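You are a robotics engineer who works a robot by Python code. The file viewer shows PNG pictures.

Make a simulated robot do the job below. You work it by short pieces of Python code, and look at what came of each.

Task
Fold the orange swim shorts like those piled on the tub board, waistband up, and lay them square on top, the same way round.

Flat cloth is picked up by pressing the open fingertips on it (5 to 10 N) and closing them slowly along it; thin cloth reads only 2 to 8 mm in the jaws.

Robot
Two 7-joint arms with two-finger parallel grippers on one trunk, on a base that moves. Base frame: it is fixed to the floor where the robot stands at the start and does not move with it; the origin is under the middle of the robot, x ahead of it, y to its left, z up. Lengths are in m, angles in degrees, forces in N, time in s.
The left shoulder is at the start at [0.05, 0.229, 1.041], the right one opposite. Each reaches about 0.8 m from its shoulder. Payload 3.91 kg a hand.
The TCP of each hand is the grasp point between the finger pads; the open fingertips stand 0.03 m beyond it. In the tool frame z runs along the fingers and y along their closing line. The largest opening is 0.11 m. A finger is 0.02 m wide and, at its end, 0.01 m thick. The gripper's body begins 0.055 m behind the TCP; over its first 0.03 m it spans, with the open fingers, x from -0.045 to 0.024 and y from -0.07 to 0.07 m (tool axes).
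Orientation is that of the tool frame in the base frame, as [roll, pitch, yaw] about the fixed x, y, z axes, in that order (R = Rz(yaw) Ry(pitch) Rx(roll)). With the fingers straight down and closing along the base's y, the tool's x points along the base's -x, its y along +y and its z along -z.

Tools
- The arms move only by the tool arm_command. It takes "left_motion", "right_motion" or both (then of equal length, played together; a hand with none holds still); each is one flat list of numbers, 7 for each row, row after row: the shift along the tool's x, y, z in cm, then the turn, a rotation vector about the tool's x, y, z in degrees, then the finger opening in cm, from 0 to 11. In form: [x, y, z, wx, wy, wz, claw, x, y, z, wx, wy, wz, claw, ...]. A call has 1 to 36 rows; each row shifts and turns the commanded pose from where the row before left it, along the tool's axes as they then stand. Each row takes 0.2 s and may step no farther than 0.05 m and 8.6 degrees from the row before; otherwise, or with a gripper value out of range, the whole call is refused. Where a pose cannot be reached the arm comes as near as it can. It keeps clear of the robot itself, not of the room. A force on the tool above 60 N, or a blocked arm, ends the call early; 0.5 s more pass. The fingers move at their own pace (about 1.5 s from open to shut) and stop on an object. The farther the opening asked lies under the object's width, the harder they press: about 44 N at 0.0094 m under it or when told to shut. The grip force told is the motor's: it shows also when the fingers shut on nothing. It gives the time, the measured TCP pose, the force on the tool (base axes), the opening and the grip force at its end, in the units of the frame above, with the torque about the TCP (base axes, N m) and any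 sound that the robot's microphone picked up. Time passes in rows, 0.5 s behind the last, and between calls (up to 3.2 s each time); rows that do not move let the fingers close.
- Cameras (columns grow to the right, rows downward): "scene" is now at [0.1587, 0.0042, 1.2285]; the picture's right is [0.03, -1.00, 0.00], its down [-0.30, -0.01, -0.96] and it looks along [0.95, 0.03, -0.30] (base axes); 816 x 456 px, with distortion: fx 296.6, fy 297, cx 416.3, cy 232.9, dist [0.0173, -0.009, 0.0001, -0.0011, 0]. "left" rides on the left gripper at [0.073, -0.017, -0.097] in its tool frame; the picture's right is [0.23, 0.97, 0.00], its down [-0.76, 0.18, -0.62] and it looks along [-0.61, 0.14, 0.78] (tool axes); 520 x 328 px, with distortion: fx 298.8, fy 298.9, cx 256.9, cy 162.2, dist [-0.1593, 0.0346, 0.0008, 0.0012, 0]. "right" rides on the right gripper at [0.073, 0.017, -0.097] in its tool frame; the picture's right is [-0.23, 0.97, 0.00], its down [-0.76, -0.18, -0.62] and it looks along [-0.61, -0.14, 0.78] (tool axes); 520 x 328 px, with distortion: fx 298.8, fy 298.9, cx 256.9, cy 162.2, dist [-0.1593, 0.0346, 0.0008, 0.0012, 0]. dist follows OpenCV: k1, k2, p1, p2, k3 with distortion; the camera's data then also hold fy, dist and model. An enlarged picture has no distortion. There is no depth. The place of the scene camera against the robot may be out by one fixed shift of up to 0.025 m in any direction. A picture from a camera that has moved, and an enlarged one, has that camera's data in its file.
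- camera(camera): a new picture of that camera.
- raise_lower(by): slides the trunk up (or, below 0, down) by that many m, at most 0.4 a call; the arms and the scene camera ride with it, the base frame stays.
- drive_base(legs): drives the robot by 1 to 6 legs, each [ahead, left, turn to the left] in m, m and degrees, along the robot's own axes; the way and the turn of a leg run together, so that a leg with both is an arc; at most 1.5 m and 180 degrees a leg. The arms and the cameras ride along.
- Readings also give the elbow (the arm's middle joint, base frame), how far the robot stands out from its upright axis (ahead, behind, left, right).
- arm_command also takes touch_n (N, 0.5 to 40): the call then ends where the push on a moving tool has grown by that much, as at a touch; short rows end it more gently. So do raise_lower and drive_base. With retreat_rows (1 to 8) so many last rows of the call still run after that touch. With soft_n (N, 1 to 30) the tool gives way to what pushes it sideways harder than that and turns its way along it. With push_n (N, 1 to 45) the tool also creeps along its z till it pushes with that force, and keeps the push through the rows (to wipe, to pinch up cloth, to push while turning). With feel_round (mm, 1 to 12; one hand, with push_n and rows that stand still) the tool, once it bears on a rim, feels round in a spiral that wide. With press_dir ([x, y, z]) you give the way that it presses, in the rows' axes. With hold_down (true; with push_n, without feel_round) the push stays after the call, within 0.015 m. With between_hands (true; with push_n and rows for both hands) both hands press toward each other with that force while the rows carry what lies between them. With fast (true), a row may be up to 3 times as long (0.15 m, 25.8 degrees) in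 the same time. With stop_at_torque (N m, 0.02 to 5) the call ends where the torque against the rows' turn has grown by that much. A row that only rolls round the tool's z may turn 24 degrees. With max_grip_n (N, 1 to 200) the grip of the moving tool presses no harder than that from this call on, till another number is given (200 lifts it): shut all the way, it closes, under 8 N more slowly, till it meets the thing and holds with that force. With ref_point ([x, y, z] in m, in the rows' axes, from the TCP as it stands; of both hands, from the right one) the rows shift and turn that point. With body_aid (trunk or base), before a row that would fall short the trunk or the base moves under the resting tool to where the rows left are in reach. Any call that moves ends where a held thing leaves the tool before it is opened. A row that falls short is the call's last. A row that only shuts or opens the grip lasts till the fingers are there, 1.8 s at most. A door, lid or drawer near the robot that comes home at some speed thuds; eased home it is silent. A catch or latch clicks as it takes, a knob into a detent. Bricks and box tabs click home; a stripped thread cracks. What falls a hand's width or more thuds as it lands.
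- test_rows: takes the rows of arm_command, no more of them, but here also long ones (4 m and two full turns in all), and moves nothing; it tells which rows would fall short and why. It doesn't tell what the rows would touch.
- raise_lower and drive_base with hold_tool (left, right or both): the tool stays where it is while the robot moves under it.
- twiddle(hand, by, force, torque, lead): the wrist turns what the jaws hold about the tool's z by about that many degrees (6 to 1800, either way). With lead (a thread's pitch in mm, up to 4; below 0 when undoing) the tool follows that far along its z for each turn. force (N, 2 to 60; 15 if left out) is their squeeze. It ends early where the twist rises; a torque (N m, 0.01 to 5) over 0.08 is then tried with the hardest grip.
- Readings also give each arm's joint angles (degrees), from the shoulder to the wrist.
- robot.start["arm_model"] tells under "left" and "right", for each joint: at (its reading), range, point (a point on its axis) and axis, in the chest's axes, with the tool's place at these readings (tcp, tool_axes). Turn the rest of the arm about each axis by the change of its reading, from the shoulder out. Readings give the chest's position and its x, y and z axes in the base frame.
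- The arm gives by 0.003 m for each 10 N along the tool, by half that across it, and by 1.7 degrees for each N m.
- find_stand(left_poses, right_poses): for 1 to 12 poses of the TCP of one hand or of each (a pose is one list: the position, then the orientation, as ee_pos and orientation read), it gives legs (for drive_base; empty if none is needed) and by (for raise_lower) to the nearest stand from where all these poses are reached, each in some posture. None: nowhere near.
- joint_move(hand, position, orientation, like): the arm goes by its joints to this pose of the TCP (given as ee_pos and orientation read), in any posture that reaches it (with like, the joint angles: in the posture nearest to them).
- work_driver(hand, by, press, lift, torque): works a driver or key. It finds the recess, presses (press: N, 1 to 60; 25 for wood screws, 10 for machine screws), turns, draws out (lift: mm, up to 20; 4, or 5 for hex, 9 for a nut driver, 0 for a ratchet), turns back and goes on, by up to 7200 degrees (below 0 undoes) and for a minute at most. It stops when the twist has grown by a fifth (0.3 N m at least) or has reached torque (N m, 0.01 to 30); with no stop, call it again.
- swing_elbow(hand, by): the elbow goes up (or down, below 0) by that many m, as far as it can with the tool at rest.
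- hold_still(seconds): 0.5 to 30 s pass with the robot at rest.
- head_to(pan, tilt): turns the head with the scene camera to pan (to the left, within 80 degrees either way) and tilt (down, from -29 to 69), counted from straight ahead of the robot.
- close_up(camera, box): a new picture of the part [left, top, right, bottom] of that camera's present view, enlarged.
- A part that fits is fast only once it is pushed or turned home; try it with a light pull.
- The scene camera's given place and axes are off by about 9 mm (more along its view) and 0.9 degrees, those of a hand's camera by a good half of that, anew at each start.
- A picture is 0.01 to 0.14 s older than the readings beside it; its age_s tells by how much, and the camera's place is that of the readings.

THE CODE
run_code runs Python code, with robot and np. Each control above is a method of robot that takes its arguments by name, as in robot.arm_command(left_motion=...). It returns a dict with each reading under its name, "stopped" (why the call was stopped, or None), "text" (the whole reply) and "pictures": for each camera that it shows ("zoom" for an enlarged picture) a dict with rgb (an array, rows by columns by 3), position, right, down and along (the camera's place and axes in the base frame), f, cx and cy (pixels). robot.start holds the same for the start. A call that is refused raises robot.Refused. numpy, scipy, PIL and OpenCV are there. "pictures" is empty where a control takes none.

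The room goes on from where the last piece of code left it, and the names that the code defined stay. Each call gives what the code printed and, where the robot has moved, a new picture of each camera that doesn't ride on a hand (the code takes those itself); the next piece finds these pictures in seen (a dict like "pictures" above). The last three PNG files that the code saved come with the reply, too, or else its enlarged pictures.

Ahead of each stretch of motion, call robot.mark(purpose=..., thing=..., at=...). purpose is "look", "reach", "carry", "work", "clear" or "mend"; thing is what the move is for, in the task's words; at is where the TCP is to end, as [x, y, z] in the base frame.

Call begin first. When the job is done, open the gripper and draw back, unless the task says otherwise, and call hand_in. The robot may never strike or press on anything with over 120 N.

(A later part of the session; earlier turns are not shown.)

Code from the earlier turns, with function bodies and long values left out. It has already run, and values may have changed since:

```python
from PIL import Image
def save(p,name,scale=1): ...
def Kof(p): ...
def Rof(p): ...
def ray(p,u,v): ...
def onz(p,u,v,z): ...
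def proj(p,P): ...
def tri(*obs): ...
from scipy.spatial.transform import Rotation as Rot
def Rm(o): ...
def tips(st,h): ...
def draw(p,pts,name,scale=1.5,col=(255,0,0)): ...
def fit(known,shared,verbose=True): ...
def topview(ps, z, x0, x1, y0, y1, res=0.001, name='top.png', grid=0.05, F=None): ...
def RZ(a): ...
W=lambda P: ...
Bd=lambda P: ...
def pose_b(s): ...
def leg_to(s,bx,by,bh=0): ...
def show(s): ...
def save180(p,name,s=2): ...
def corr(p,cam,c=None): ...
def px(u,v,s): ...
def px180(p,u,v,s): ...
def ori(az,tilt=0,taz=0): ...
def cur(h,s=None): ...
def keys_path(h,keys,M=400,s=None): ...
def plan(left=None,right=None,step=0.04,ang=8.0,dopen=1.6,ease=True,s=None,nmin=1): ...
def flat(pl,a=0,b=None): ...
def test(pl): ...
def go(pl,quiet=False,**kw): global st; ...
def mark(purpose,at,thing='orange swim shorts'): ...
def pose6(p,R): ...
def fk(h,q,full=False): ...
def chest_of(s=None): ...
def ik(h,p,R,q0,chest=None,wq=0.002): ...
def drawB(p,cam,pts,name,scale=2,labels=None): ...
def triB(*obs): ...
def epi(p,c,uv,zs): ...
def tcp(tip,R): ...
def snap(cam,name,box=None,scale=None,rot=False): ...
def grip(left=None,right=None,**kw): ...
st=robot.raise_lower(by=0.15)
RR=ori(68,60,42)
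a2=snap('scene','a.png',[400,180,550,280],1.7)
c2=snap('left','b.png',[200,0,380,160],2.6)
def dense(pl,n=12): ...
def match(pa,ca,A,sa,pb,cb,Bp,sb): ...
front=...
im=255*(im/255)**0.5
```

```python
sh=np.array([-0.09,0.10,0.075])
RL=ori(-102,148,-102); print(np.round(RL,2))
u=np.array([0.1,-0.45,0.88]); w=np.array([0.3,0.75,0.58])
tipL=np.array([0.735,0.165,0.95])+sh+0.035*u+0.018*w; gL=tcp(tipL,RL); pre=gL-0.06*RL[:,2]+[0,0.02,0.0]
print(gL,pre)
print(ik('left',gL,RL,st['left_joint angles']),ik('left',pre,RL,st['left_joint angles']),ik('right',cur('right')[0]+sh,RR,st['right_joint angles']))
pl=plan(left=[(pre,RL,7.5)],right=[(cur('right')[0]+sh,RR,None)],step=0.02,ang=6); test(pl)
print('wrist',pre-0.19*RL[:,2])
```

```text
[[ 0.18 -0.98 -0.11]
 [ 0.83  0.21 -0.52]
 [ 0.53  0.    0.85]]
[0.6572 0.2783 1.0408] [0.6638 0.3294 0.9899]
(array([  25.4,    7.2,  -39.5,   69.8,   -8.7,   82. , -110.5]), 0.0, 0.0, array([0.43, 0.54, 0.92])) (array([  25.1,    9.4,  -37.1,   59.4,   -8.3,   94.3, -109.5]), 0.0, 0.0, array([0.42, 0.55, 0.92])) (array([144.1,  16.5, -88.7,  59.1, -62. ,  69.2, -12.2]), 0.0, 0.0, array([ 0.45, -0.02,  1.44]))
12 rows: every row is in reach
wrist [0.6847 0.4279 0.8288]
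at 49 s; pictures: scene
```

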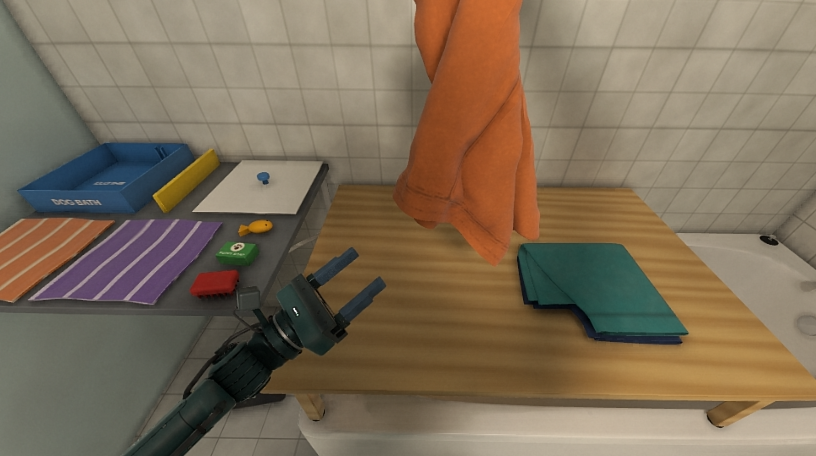

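```python
sh=np.array([-0.09,0.10,0.095])
RL=ori(-102,143,-102)
tipL=np.array([0.735,0.165,0.95])+sh+0.035*u+0.018*w; gL=tcp(tipL,RL); pre=gL-0.065*RL[:,2]+[0,0.015,0.0]
print('wrist',pre-0.19*RL[:,2])
pl=plan(left=[(pre,RL,7.5)],right=[(cur('right')[0]+sh,RR,None)],step=0.018,ang=5); test(pl)
mark('reach',gL); go(pl)
```

```text
wrist [0.6896 0.4455 0.8586]
14 rows: every row is in reach
left p [0.665 0.334 1.01 ] z [-0.12 -0.59  0.8 ] y [-0.98  0.21 -0.  ] F [-0.1, 1.0, 0.5] open 0.0756 grip 0.1 q [26.5, 14.8, -39.8, 66.1, -7.3, 88.4, -108.8] elb [0.43 0.58 0.93]
right p [0.709 0.281 1.554] z [ 0.64  0.58 -0.5 ] y [ 0.76 -0.52  0.38] F [0.0, -0.8, -1.8] open 0.004 grip 15.0 q [144.6, 12.9, -86.8, 51.5, -62.1, 72.6, -15.2] elb [ 0.45 -0.    1.44]
t 52.2 base [ 0.228  0.281 -0.2  ] chest z 1.1907 stopped None
["left joints allow a turn about the tool's z of: [80.0, -320.0]", "right joints allow a turn about the tool's z of: [200.0, -160.0]"]
at 52 s; pictures: scene
```

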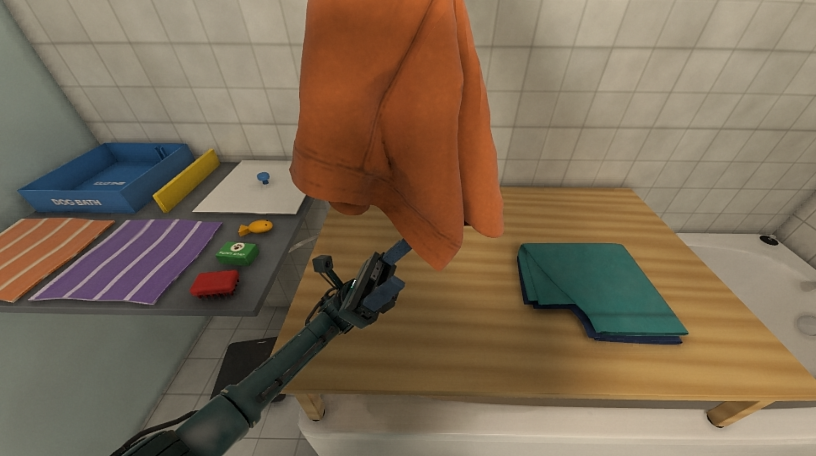

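```python
a2=snap('scene','a.png',[310,170,520,330],1.7); c2=snap('left','b.png',None,2.6)
```

```text
at 54 s; pictures: a.png, b.png
```

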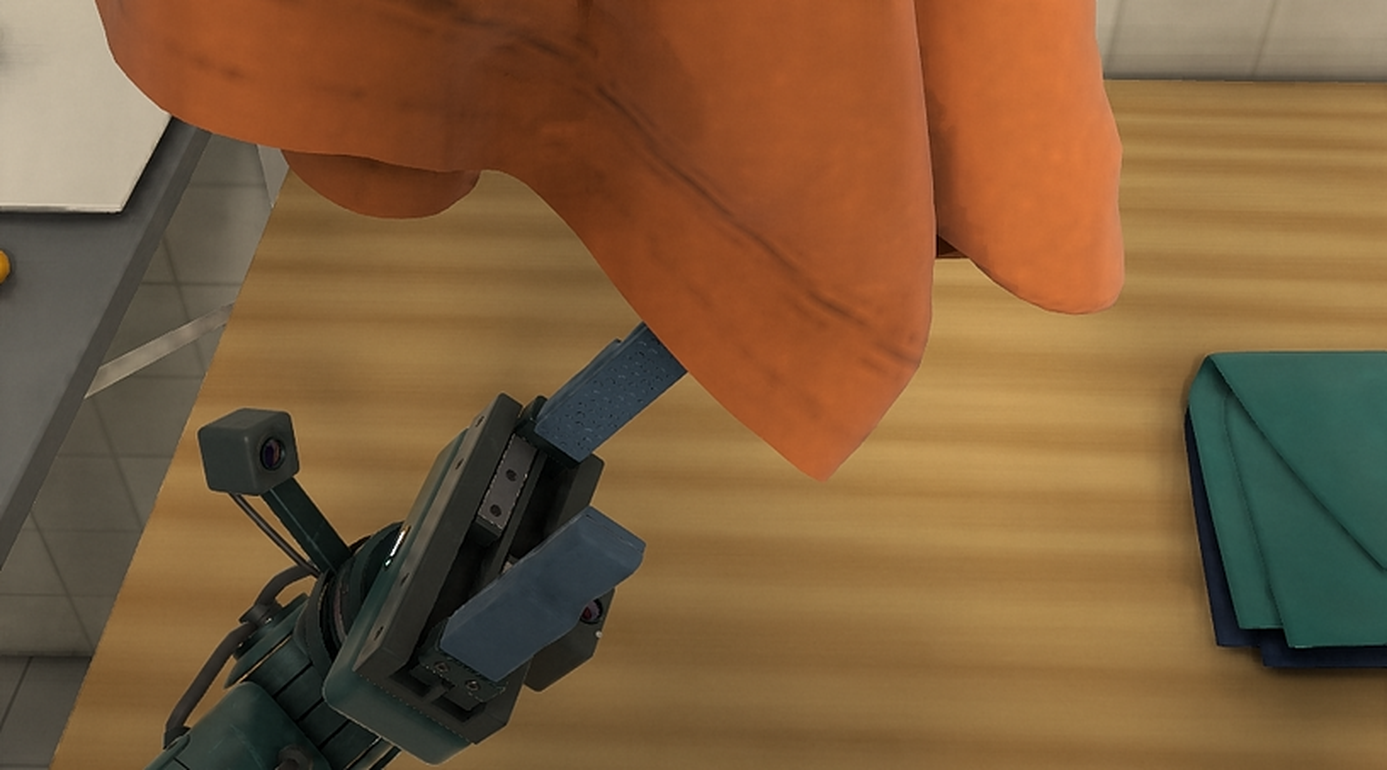

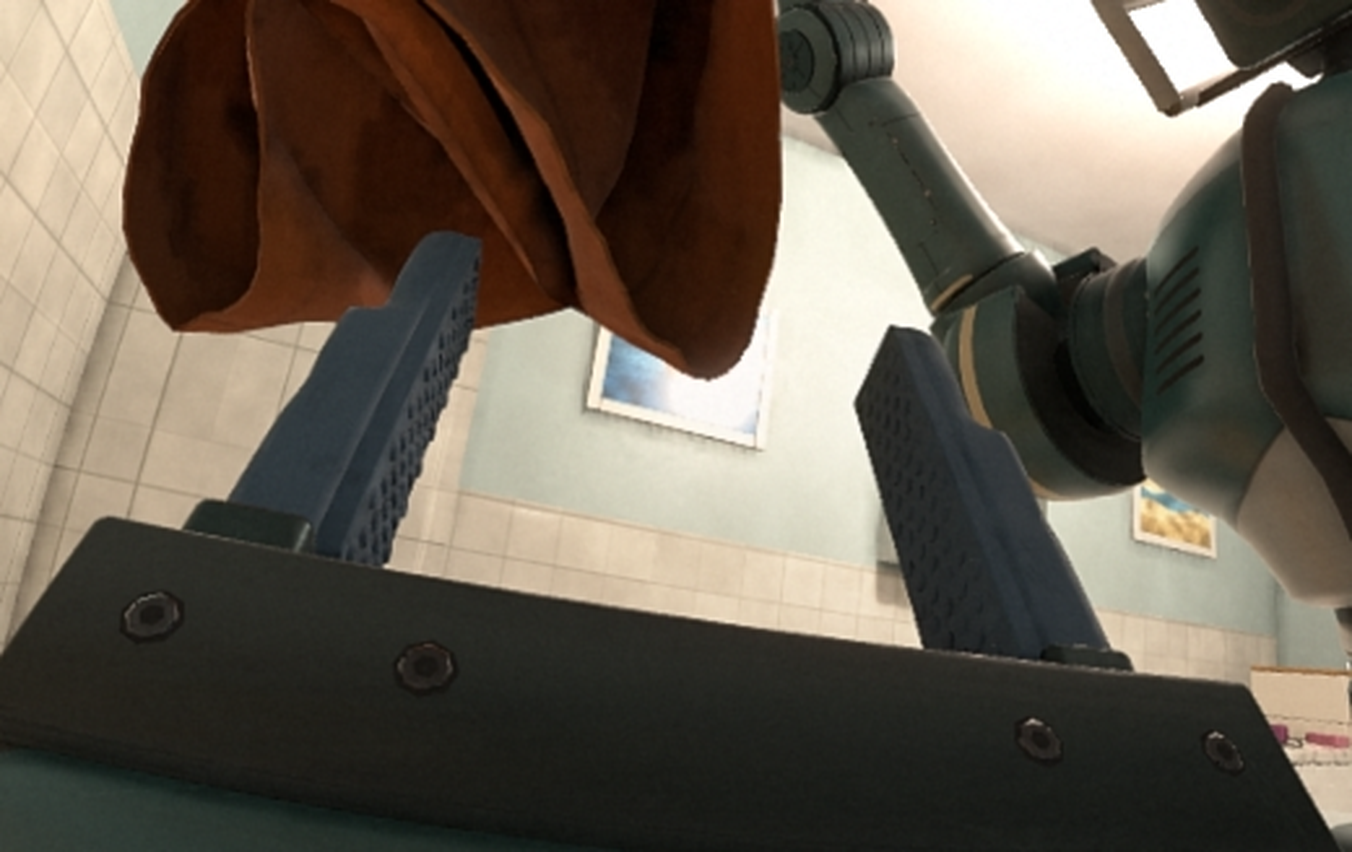

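```python
a3=snap('scene','a.png',[310,170,520,330],1.7); c3=snap('left','c.png',None,2.6)
front=match(a2,'scene',[(600,270),(690,375),(760,435),(822,480)],1.7,c2,'left',[(775,0),(780,150),(772,260),(750,340),(730,368),(708,378)],2.6)
pL,RLm=cur('left')
print('tool',np.round((front-pL)@RLm,3))
for uv in ((708,378),(640,320),(600,240),(545,120),(470,15)):
    o,wv=ray(corr(c2,'left'),*px(*uv,2.6)); print(uv,[np.round((Bd(o+wv*d)-pL)@RLm,3) for d in (0.14,0.16,0.18,0.20)])
cz=snap('left','b.png',[160,0,340,160],2.6)
im=255*(np.array(cz['rgb']).astype(float)/255)**0.5
Image.fromarray(im.astype(np.uint8)).resize((1352,850),Image.LANCZOS).save('b.png')
```

```text
(600, 270) [776.  25.] [0.655 0.327 1.102] 0.0003
(690, 375) [777. 187.] [0.64  0.304 1.08 ] 0.0004
(760, 435) [770. 267.] [0.63  0.286 1.069] 0.0002
(822, 480) [752. 333.] [0.626 0.27  1.058] 0.0002
tool [[ 0.048  0.008  0.079]
 [ 0.015  0.019  0.077]
 [-0.008  0.024  0.08 ]
 [-0.028  0.026  0.081]]
(708, 378) [array([-0.003,  0.005,  0.021]), array([-0.015,  0.009,  0.037]), array([-0.026,  0.012,  0.053]), array([-0.037,  0.016,  0.07 ])]
(640, 320) [array([ 0.002, -0.009,  0.027]), array([-0.008, -0.007,  0.044]), array([-0.018, -0.006,  0.061]), array([-0.029, -0.004,  0.078])]
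(600, 240) [array([ 0.013, -0.018,  0.033]), array([ 0.004, -0.018,  0.051]), array([-0.004, -0.018,  0.069]), array([-0.013, -0.018,  0.087])]
(545, 120) [array([ 0.03 , -0.032,  0.039]), array([ 0.024, -0.033,  0.058]), array([ 0.018, -0.035,  0.077]), array([ 0.011, -0.037,  0.096])]
(470, 15) [array([ 0.044, -0.046,  0.041]), array([ 0.04, -0.05,  0.06]), array([ 0.036, -0.054,  0.079]), array([ 0.032, -0.058,  0.098])]
at 54 s; pictures: a.png, c.png, b.png
```

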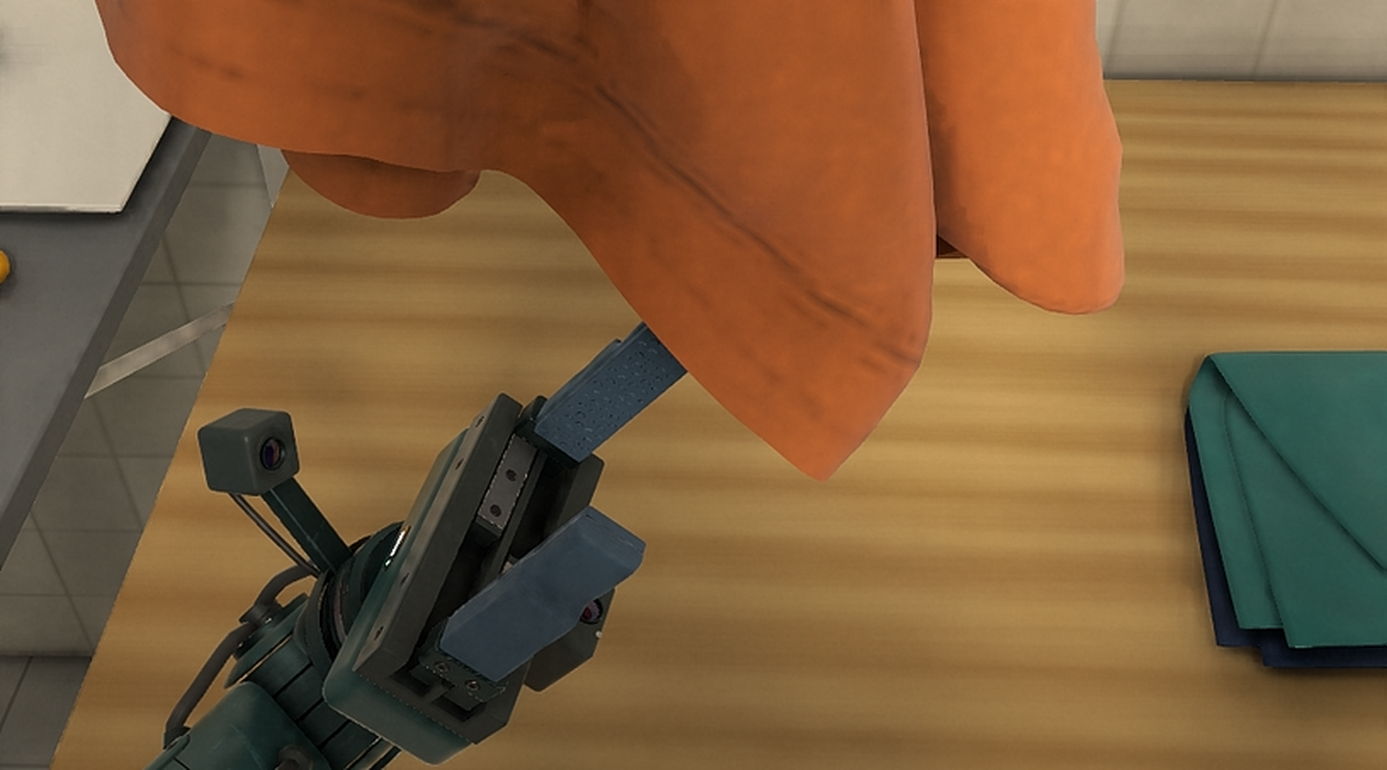

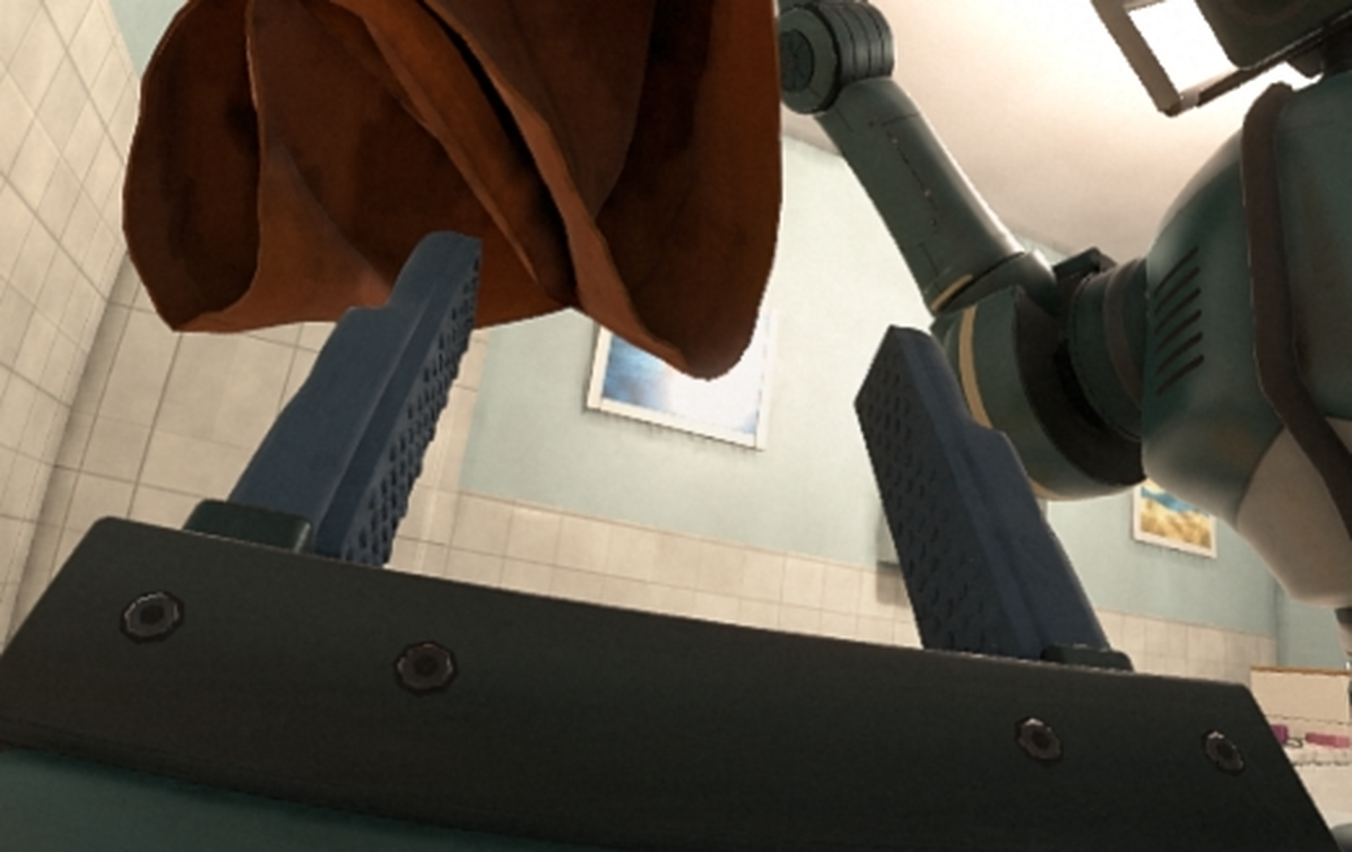

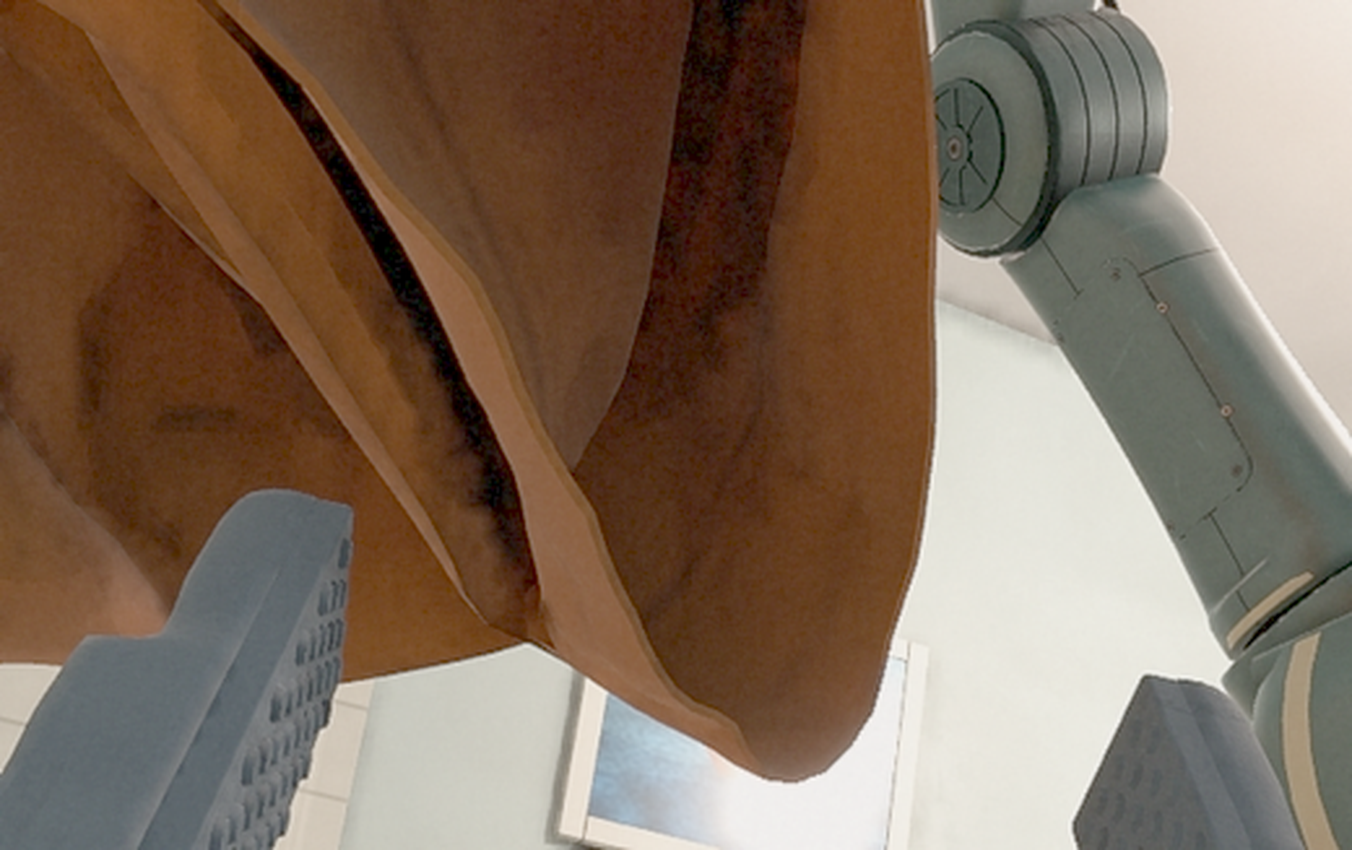

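```python
gL=pL+RLm@np.array([-0.014,0.007,0.083])
mark('reach',gL)
go(plan(left=[(pL+RLm@np.array([-0.012,0.006,0.035]),None,None),(gL,None,None)],step=0.025),quiet=True)
c3=snap('left','c.png',None,2)
grip(left=[0])
a3=snap('scene','a.png',[310,150,540,330],1.5); c4=snap('left','b.png',None,2)
```

```text
left p [0.646 0.276 1.068] z [-0.12 -0.59  0.8 ] y [-0.98  0.2   0.  ] F [0.1, 1.2, 0.3] open 0.0038 grip 5.9 q [26.1, 12.6, -42.0, 79.8, -8.3, 73.2, -109.6] elb [0.42 0.56 0.92]
right p [0.71  0.28  1.555] z [ 0.65  0.58 -0.5 ] y [ 0.76 -0.52  0.38] F [0.1, -0.9, -1.7] open 0.004 grip 15.1 q [144.5, 13.0, -86.8, 51.7, -62.2, 72.5, -15.2] elb [ 0.45 -0.    1.44]
t 61.1 base [ 0.228  0.281 -0.2  ] chest z 1.1914 stopped None
["left joints allow a turn about the tool's z of: [80.0, -320.0]"]
at 62 s; pictures: scene, c.png, a.png, b.png
```

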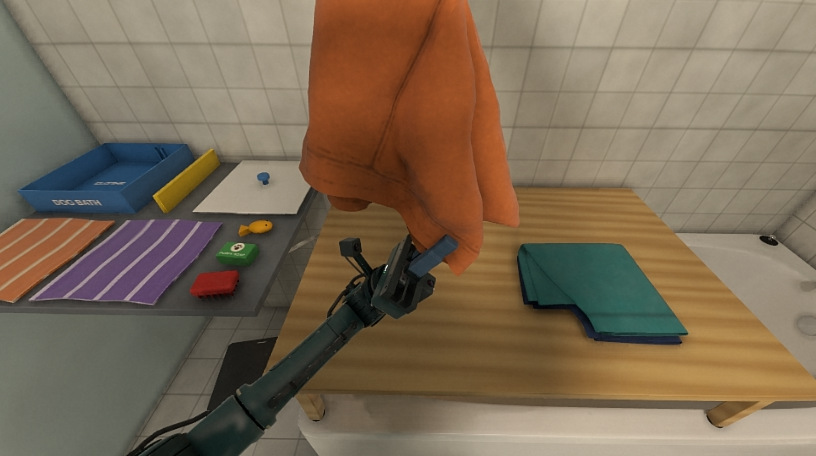

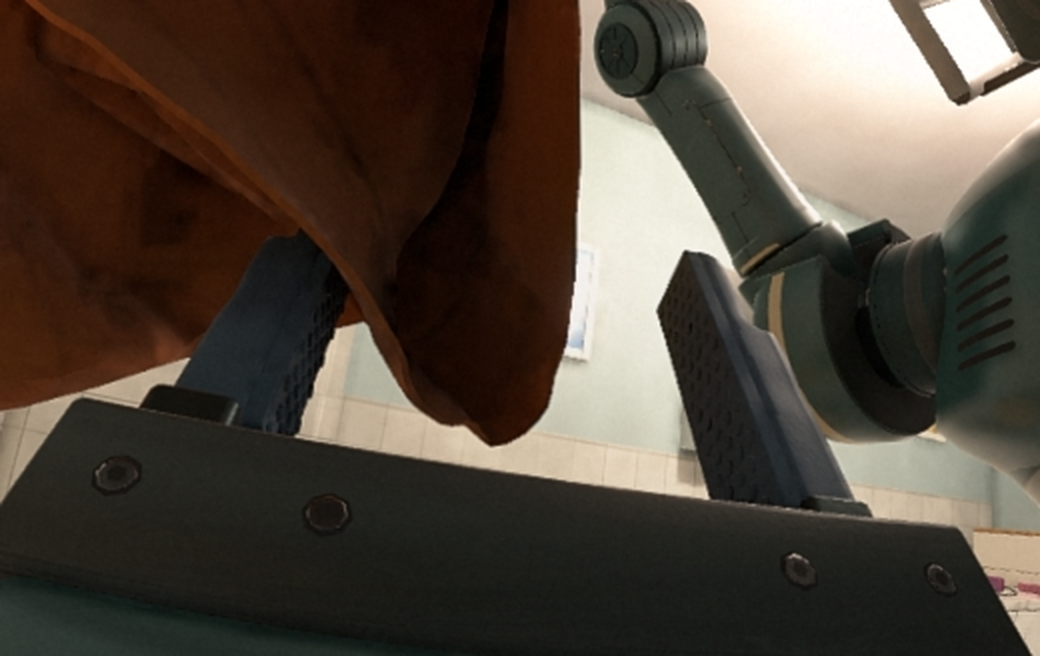

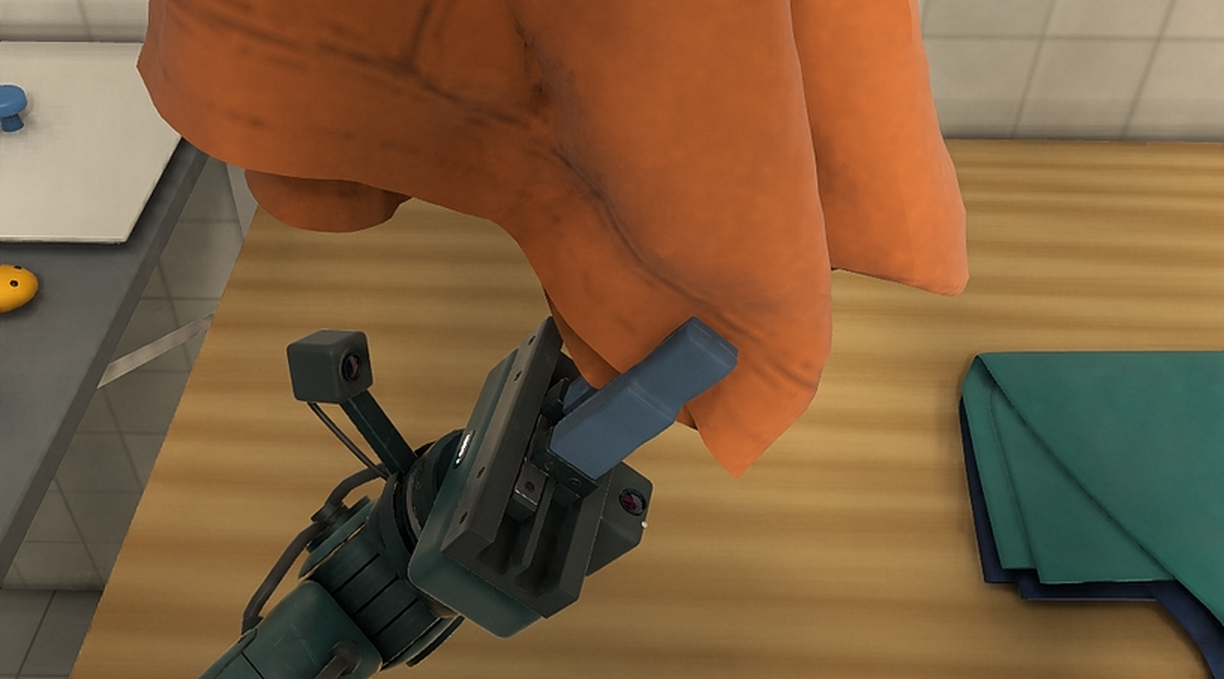

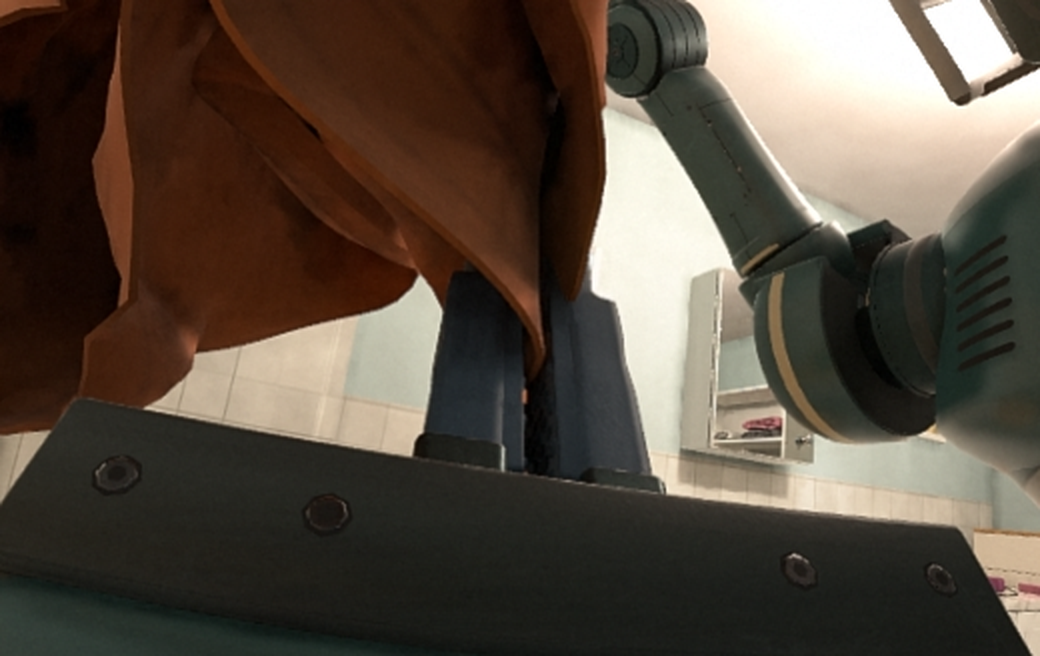

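```python
RL1=ori(-70,100,-70); RL2=Rot.from_rotvec(ori(-15,68,-15)[:,2]*np.radians(90)).as_matrix()@ori(-15,68,-15)
print(np.round(RL2,2))
def aim(az,tilt,roll=0):
    R=ori(az,tilt,az); return R@Rot.from_euler('z',roll,degrees=True).as_matrix()
KL=[([0.67,0.41,1.24],aim(-70,100,15),None),([0.73,0.42,1.47],aim(-15,68,90),None)]
KR=[([0.78,0.08,1.36],aim(42,60,-15),None),([0.76,0.13,1.13],aim(42,60,0),None)]
pl=plan(left=KL,right=KR,step=0.03,ang=7); test(pl)
fL=keys_path('left',KL); fR=keys_path('right',KR); t=np.linspace(0,2,11)
a,b=fL(t),fR(t)
print(np.round(np.linalg.norm((a[0]+0.02*a[1].as_matrix()[:,:,2])-(b[0]+0.02*b[1].as_matrix()[:,:,2]),axis=1),3))
q=st['left_joint angles']
for i in range(11):
    r=ik('left',a[0][i],a[1][i].as_matrix(),q); q=r[0]; print(r)
```

```text
[[-0.26 -0.36  0.9 ]
 [-0.97  0.1  -0.24]
 [ 0.   -0.93 -0.37]]
25 rows: every row is in reach
[0.468 0.414 0.382 0.366 0.356 0.339 0.323 0.324 0.345 0.384 0.439]
(array([  25.9,   12.5,  -42.1,   80. ,   -8.4,   73. , -109.9]), 0.0, 0.0, array([0.43, 0.56, 0.92]))
(array([  24.8,   23.6,  -38.4,   93.7,  -10.7,   60.7, -107.9]), 0.0, 0.0, array([0.42, 0.62, 0.94]))
(array([  25.6,   34.3,  -34.7,  104.1,  -12.6,   50. , -104.7]), 0.0, 0.0, array([0.41, 0.68, 0.96]))
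(array([  28.8,   45.1,  -32.1,  111.8,  -14.7,   40.2, -100.1]), 0.0, 0.0, array([0.4 , 0.72, 1.  ]))
(array([ 35.9,  55.8, -32.9, 117.3, -17.8,  31.1, -93.3]), 0.0, 0.0, array([0.4 , 0.76, 1.05]))
(array([ 51.5,  65.1, -41.5, 120.9, -25.9,  22.7, -80.7]), 0.0, 0.0, array([0.4 , 0.79, 1.11]))
(array([ 76.8,  68.5, -55.4, 121. , -56.7,  25.2, -50.6]), 0.0, 0.0, array([0.41, 0.79, 1.17]))
(array([ 93.4,  64. , -59. , 117.7, -78.7,  40.3, -33.4]), 0.0, 0.0, array([0.43, 0.78, 1.21]))
(array([107. ,  56.3, -62. , 111.5, -89. ,  57. , -31.6]), 0.0, 0.0, array([0.46, 0.76, 1.26]))
(array([118.7,  47.4, -66.3, 102.9, -96.4,  70.6, -36.8]), 0.0, 0.0, array([0.47, 0.73, 1.31]))
(array([ 128.3,   38.2,  -71.7,   92.5, -103.7,   79.8,  -45.8]), 0.0, 0.0, array([0.48, 0.69, 1.35]))
at 62 s; pictures: scene
```

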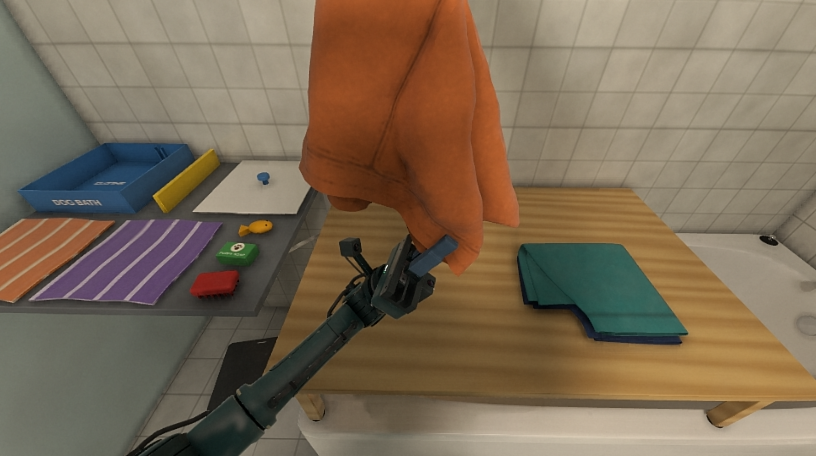

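```python
mark('work',[0.73,0.42,1.47]); go(pl)
c4=snap('left','b.png',None,2)
```

```text
left p [0.731 0.419 1.469] z [ 0.89 -0.24 -0.38] y [-0.36  0.09 -0.93] F [0.1, -0.2, -1.6] open 0.004 grip 6.7 q [132.7, 39.2, -78.2, 92.2, -99.9, 75.7, -45.3] elb [0.46 0.69 1.37]
right p [0.758 0.13  1.13 ] z [ 0.64  0.59 -0.5 ] y [ 0.67 -0.74 -0.01] F [0.6, -0.6, 0.3] open 0.0038 grip 14.3 q [110.6, 59.5, -108.4, 114.6, -100.6, 27.3, 23.3] elb [ 0.44 -0.21  1.25]
t 67.0 base [ 0.228  0.281 -0.2  ] chest z 1.191 stopped None
["left joints allow a turn about the tool's z of: [120.0, -220.0]", "right joints allow a turn about the tool's z of: [150.0, -220.0]"]
at 67 s; pictures: scene, b.png
```

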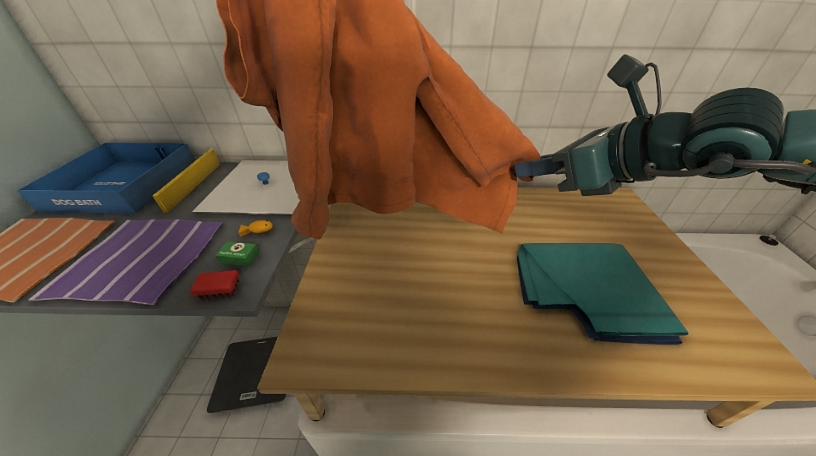

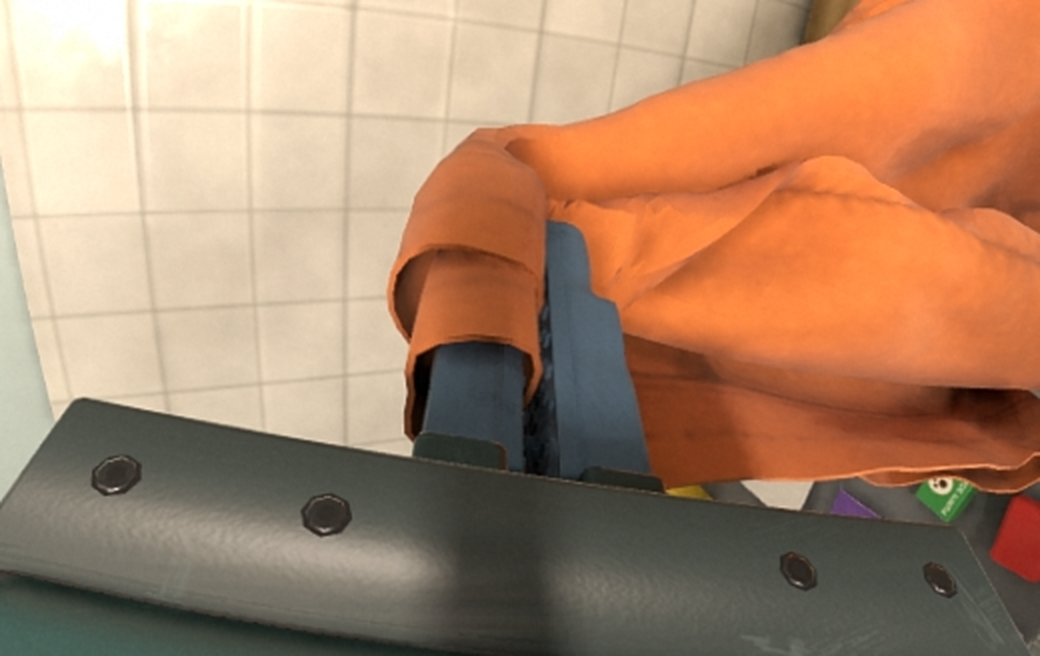

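```python
KL=[([0.69,0.42,1.48],aim(-20,20,85),None)]
KR=[([0.67,0.24,1.09],aim(55,65,0),None)]
print(ik('left',*KL[0][:2],st['left_joint angles']),ik('right',*KR[0][:2],st['right_joint angles']))
pl=plan(left=KL,right=KR,step=0.025,ang=6); test(pl)
mark('work',KL[0][0]); go(pl)
c4=snap('left','b.png',None,2)
```

```text
(array([ 148.4,   12.1, -106. ,   39.4,  -53.1,  112. ,  -72.4]), 0.0, 0.0, array([0.44, 0.56, 1.45])) (array([  90.2,   53.5,  -94.8,  129.1, -133.6,   29.1,   46. ]), 0.0, 0.0, array([ 0.48, -0.19,  1.19]))
9 rows: every row is in reach
left p [0.689 0.421 1.48 ] z [ 0.32 -0.11 -0.94] y [-0.91  0.24 -0.34] F [0.6, 0.2, -2.2] open 0.004 grip 5.7 q [144.8, 12.9, -94.9, 39.2, -62.9, 115.1, -70.9] elb [0.46 0.56 1.44]
right p [0.671 0.241 1.09 ] z [ 0.53  0.74 -0.43] y [ 0.81 -0.58  0.  ] F [-0.2, -0.9, 0.0] open 0.0038 grip 13.6 q [95.5, 52.3, -100.4, 128.9, -137.3, 27.6, 52.1] elb [ 0.48 -0.18  1.21]
t 71.5 base [ 0.228  0.281 -0.2  ] chest z 1.1909 stopped None
["left joints allow a turn about the tool's z of: [100.0, -250.0]", "right joints allow a turn about the tool's z of: [190.0, -260.0]"]
at 72 s; pictures: scene, b.png
```

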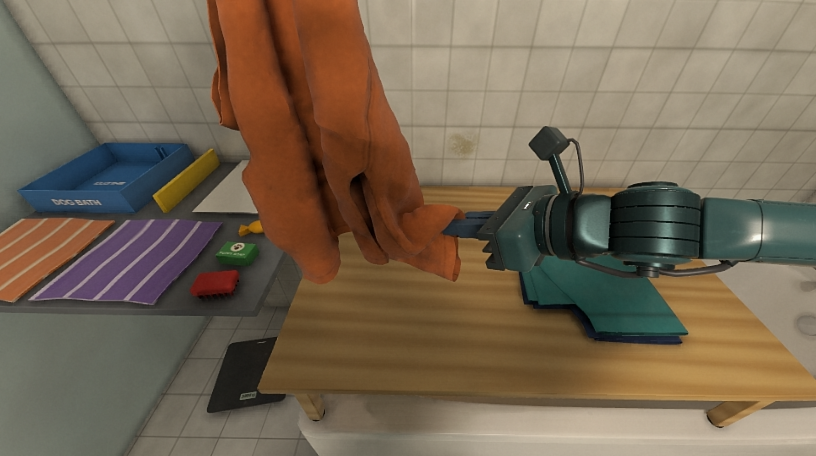

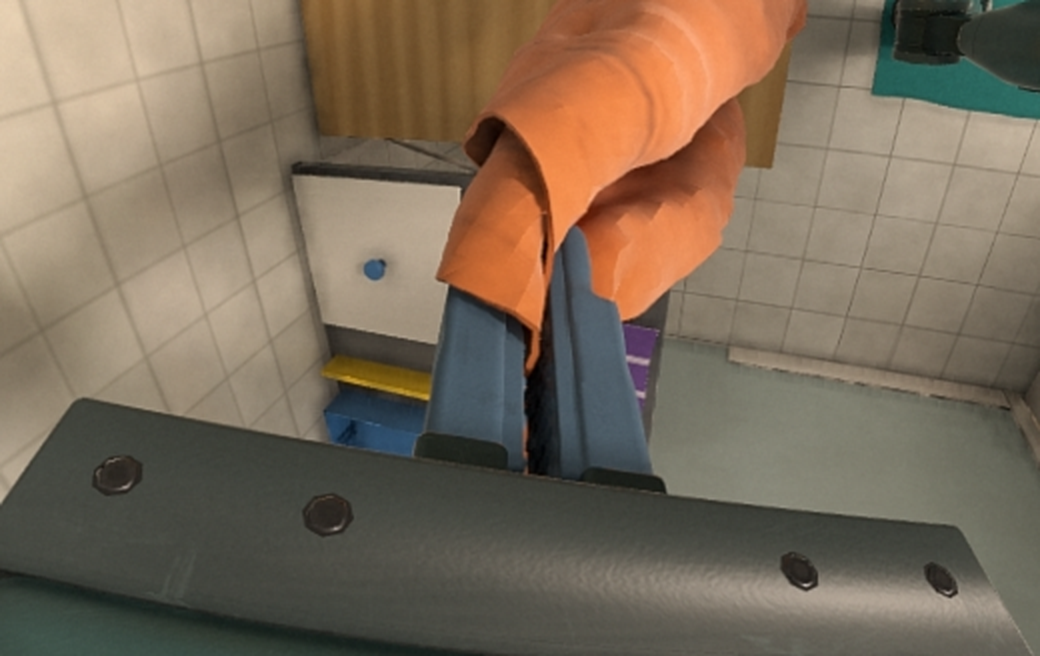

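```python
pR,RRm=cur('right')
mark('clear',[0.64,0.12,1.15])
pl=plan(right=[(pR,None,3.5),([0.64,0.12,1.15],aim(65,80,0),7.5)],step=0.035,dopen=1.4,ease=False); test(pl); go(pl)
```

```text
7 rows: right hand would fall short: row 7 (row 7: joint 3, 5 at its end (1 is at the shoulder); short by 0.007 m and 0.0 degrees; another posture of the arm reaches the last pose; with body_aid the robot looks for a place from which the rows are in reach)
left p [0.69 0.42 1.48] z [ 0.33 -0.11 -0.94] y [-0.91  0.24 -0.34] F [0.1, 0.0, -2.2] open 0.004 grip 6.0 q [144.7, 12.9, -94.8, 39.5, -63.0, 115.1, -70.7] elb [0.46 0.56 1.44]
right p [0.643 0.126 1.147] z [ 0.41  0.89 -0.18] y [ 0.91 -0.42  0.  ] F [0.3, -1.1, 0.3] open 0.0745 grip 0.1 q [139.0, 73.7, -146.4, 128.1, -164.8, -17.7, 75.3] elb [ 0.35 -0.24  1.25]
t 75.3 base [ 0.228  0.281 -0.2  ] chest z 1.1911 stopped None
['right hand out of reach, approached as far as the arm can: row 7 (row 7: joint 3, 5 at its end (1 is at the shoulder); short by 0.007 m and 0.0 degrees)', "right joints allow a turn about the tool's z of: [100.0, -240.0]"]
at 76 s; pictures: scene
```

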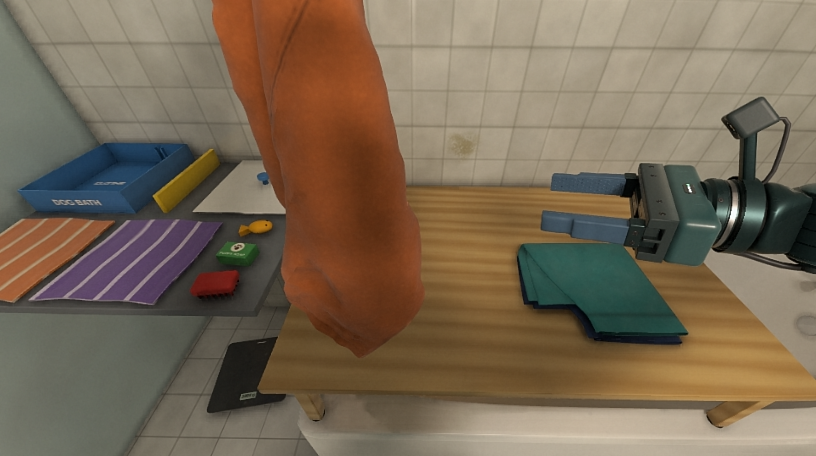

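```python
a3=snap('scene','a.png',[130,0,560,330],1.6); c4=snap('left','b.png',None,2); c5=snap('right','c.png',None,2)
```

```text
at 80 s; pictures: a.png, b.png, c.png
```

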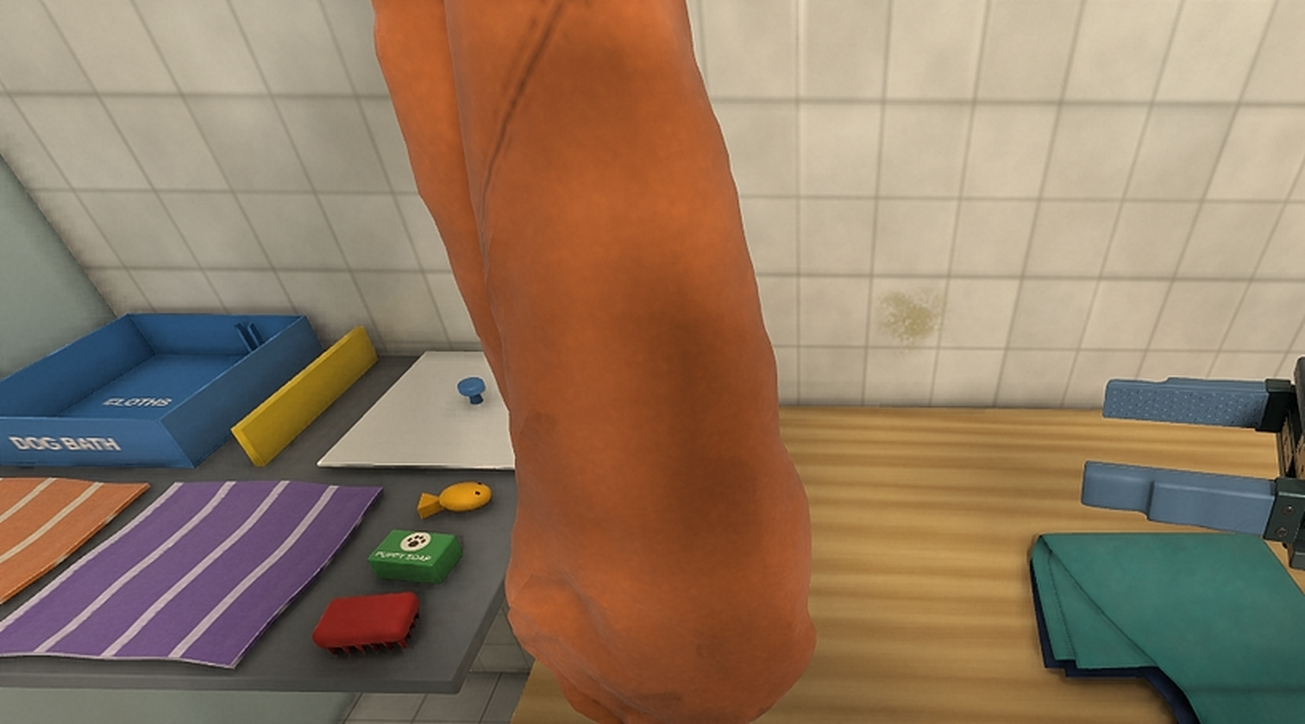

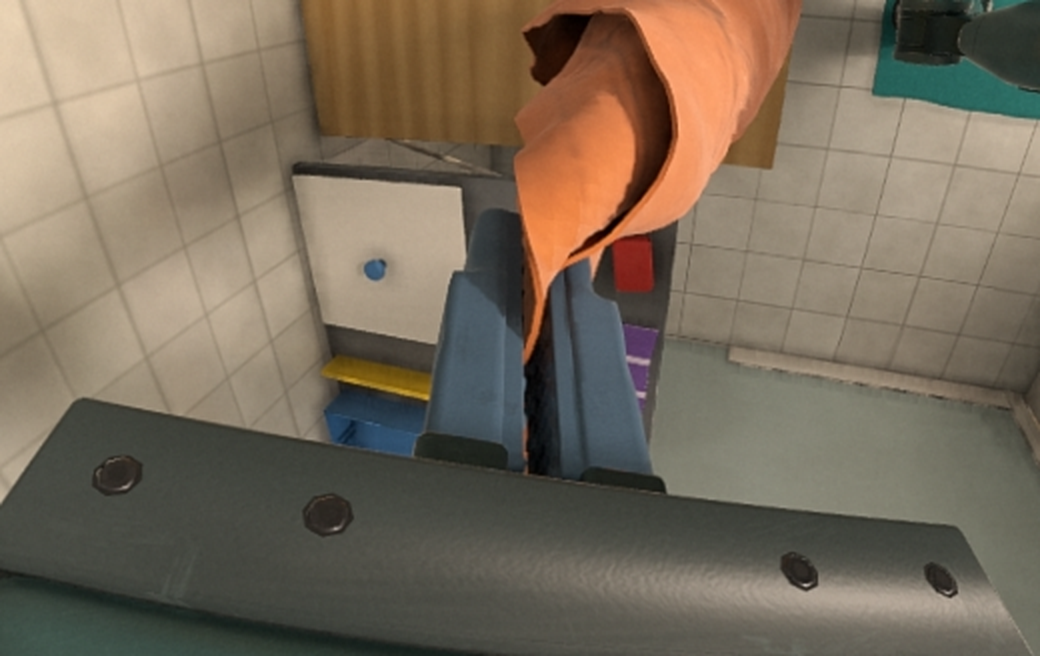

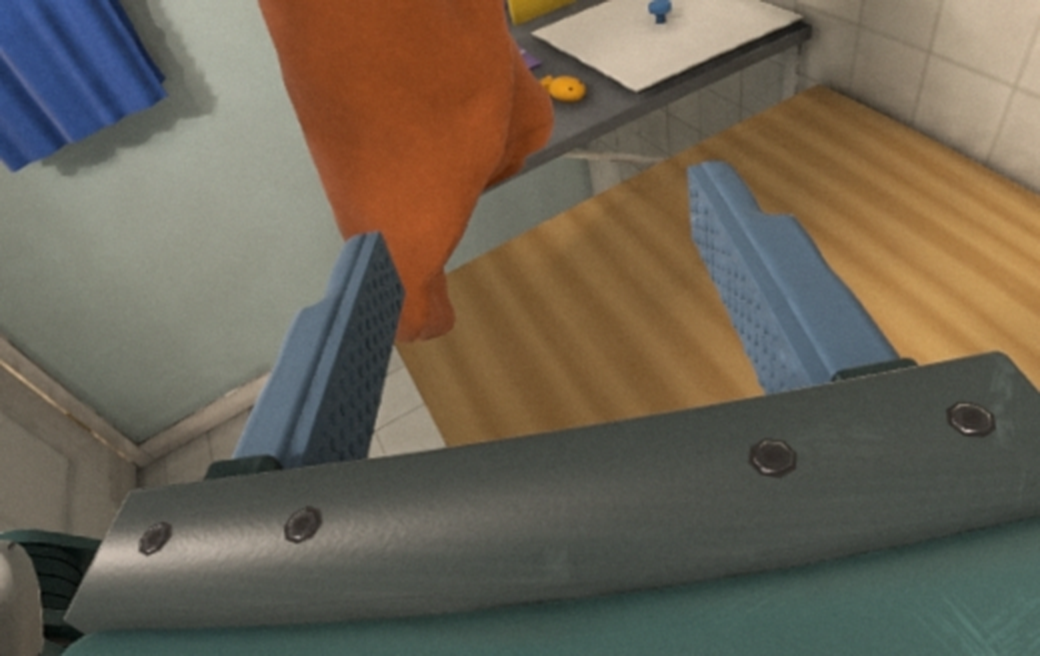

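```python
KL=[([0.77,0.37,1.47],aim(-25,42,165),None)]
KR=[([0.66,0.10,1.14],aim(45,90,0),None)]
print(ik('left',*KL[0][:2],st['left_joint angles']),ik('right',*KR[0][:2],st['right_joint angles']),ik('right',*KR[0][:2],[30,40,-30,110,0,20,-120]))
pl=plan(left=KL,step=0.02,ang=6); test(pl)
mark('work',KL[0][0]); go(pl)
```

```text
(array([ 137.4,   15.9,  -88.2,   49.8,  -73.2,   88.8, -148.8]), 0.0, 0.0, array([0.48, 0.58, 1.42])) (array([ 129.5,   80.9, -144. ,  135.6,  -68.9,  -16.3,  -26.8]), 0.0001, 0.0, array([ 0.33, -0.25,  1.22])) (array([  21.1,   79.2,  -29.1,  135.6,    9.1,   -5.1, -111.6]), 0.0, 0.0, array([ 0.32, -0.25,  1.13]))
16 rows: every row is in reach
left p [0.77  0.371 1.47 ] z [ 0.61 -0.28 -0.74] y [ 0.23  0.96 -0.17] F [0.4, 0.3, -1.9] open 0.004 grip 5.5 q [136.4, 15.9, -85.9, 49.6, -75.3, 89.8, -149.0] elb [0.49 0.57 1.41]
right p [0.643 0.126 1.147] z [ 0.42  0.89 -0.18] y [ 0.91 -0.42  0.  ] F [0.0, -1.4, 0.3] open 0.0745 grip 0.1 q [138.9, 73.7, -146.4, 128.2, -164.6, -17.6, 75.1] elb [ 0.35 -0.24  1.25]
t 83.8 base [ 0.228  0.281 -0.2  ] chest z 1.1912 stopped None
["left joints allow a turn about the tool's z of: [20.0, -330.0]"]
at 84 s; pictures: scene
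```

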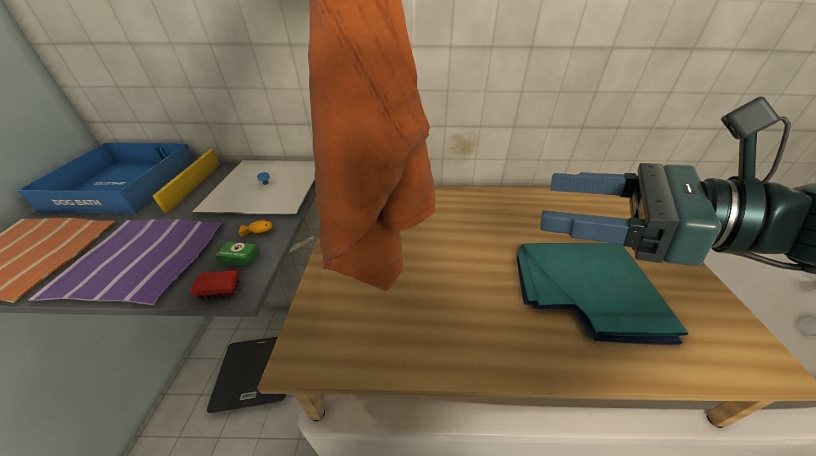

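```python
a3=snap('scene','a.png',[200,0,620,330],1.6); c4=snap('left','b.png',None,2); c5=snap('right','c.png',None,2)
```

```text
at 88 s; pictures: a.png, b.png, c.png
```

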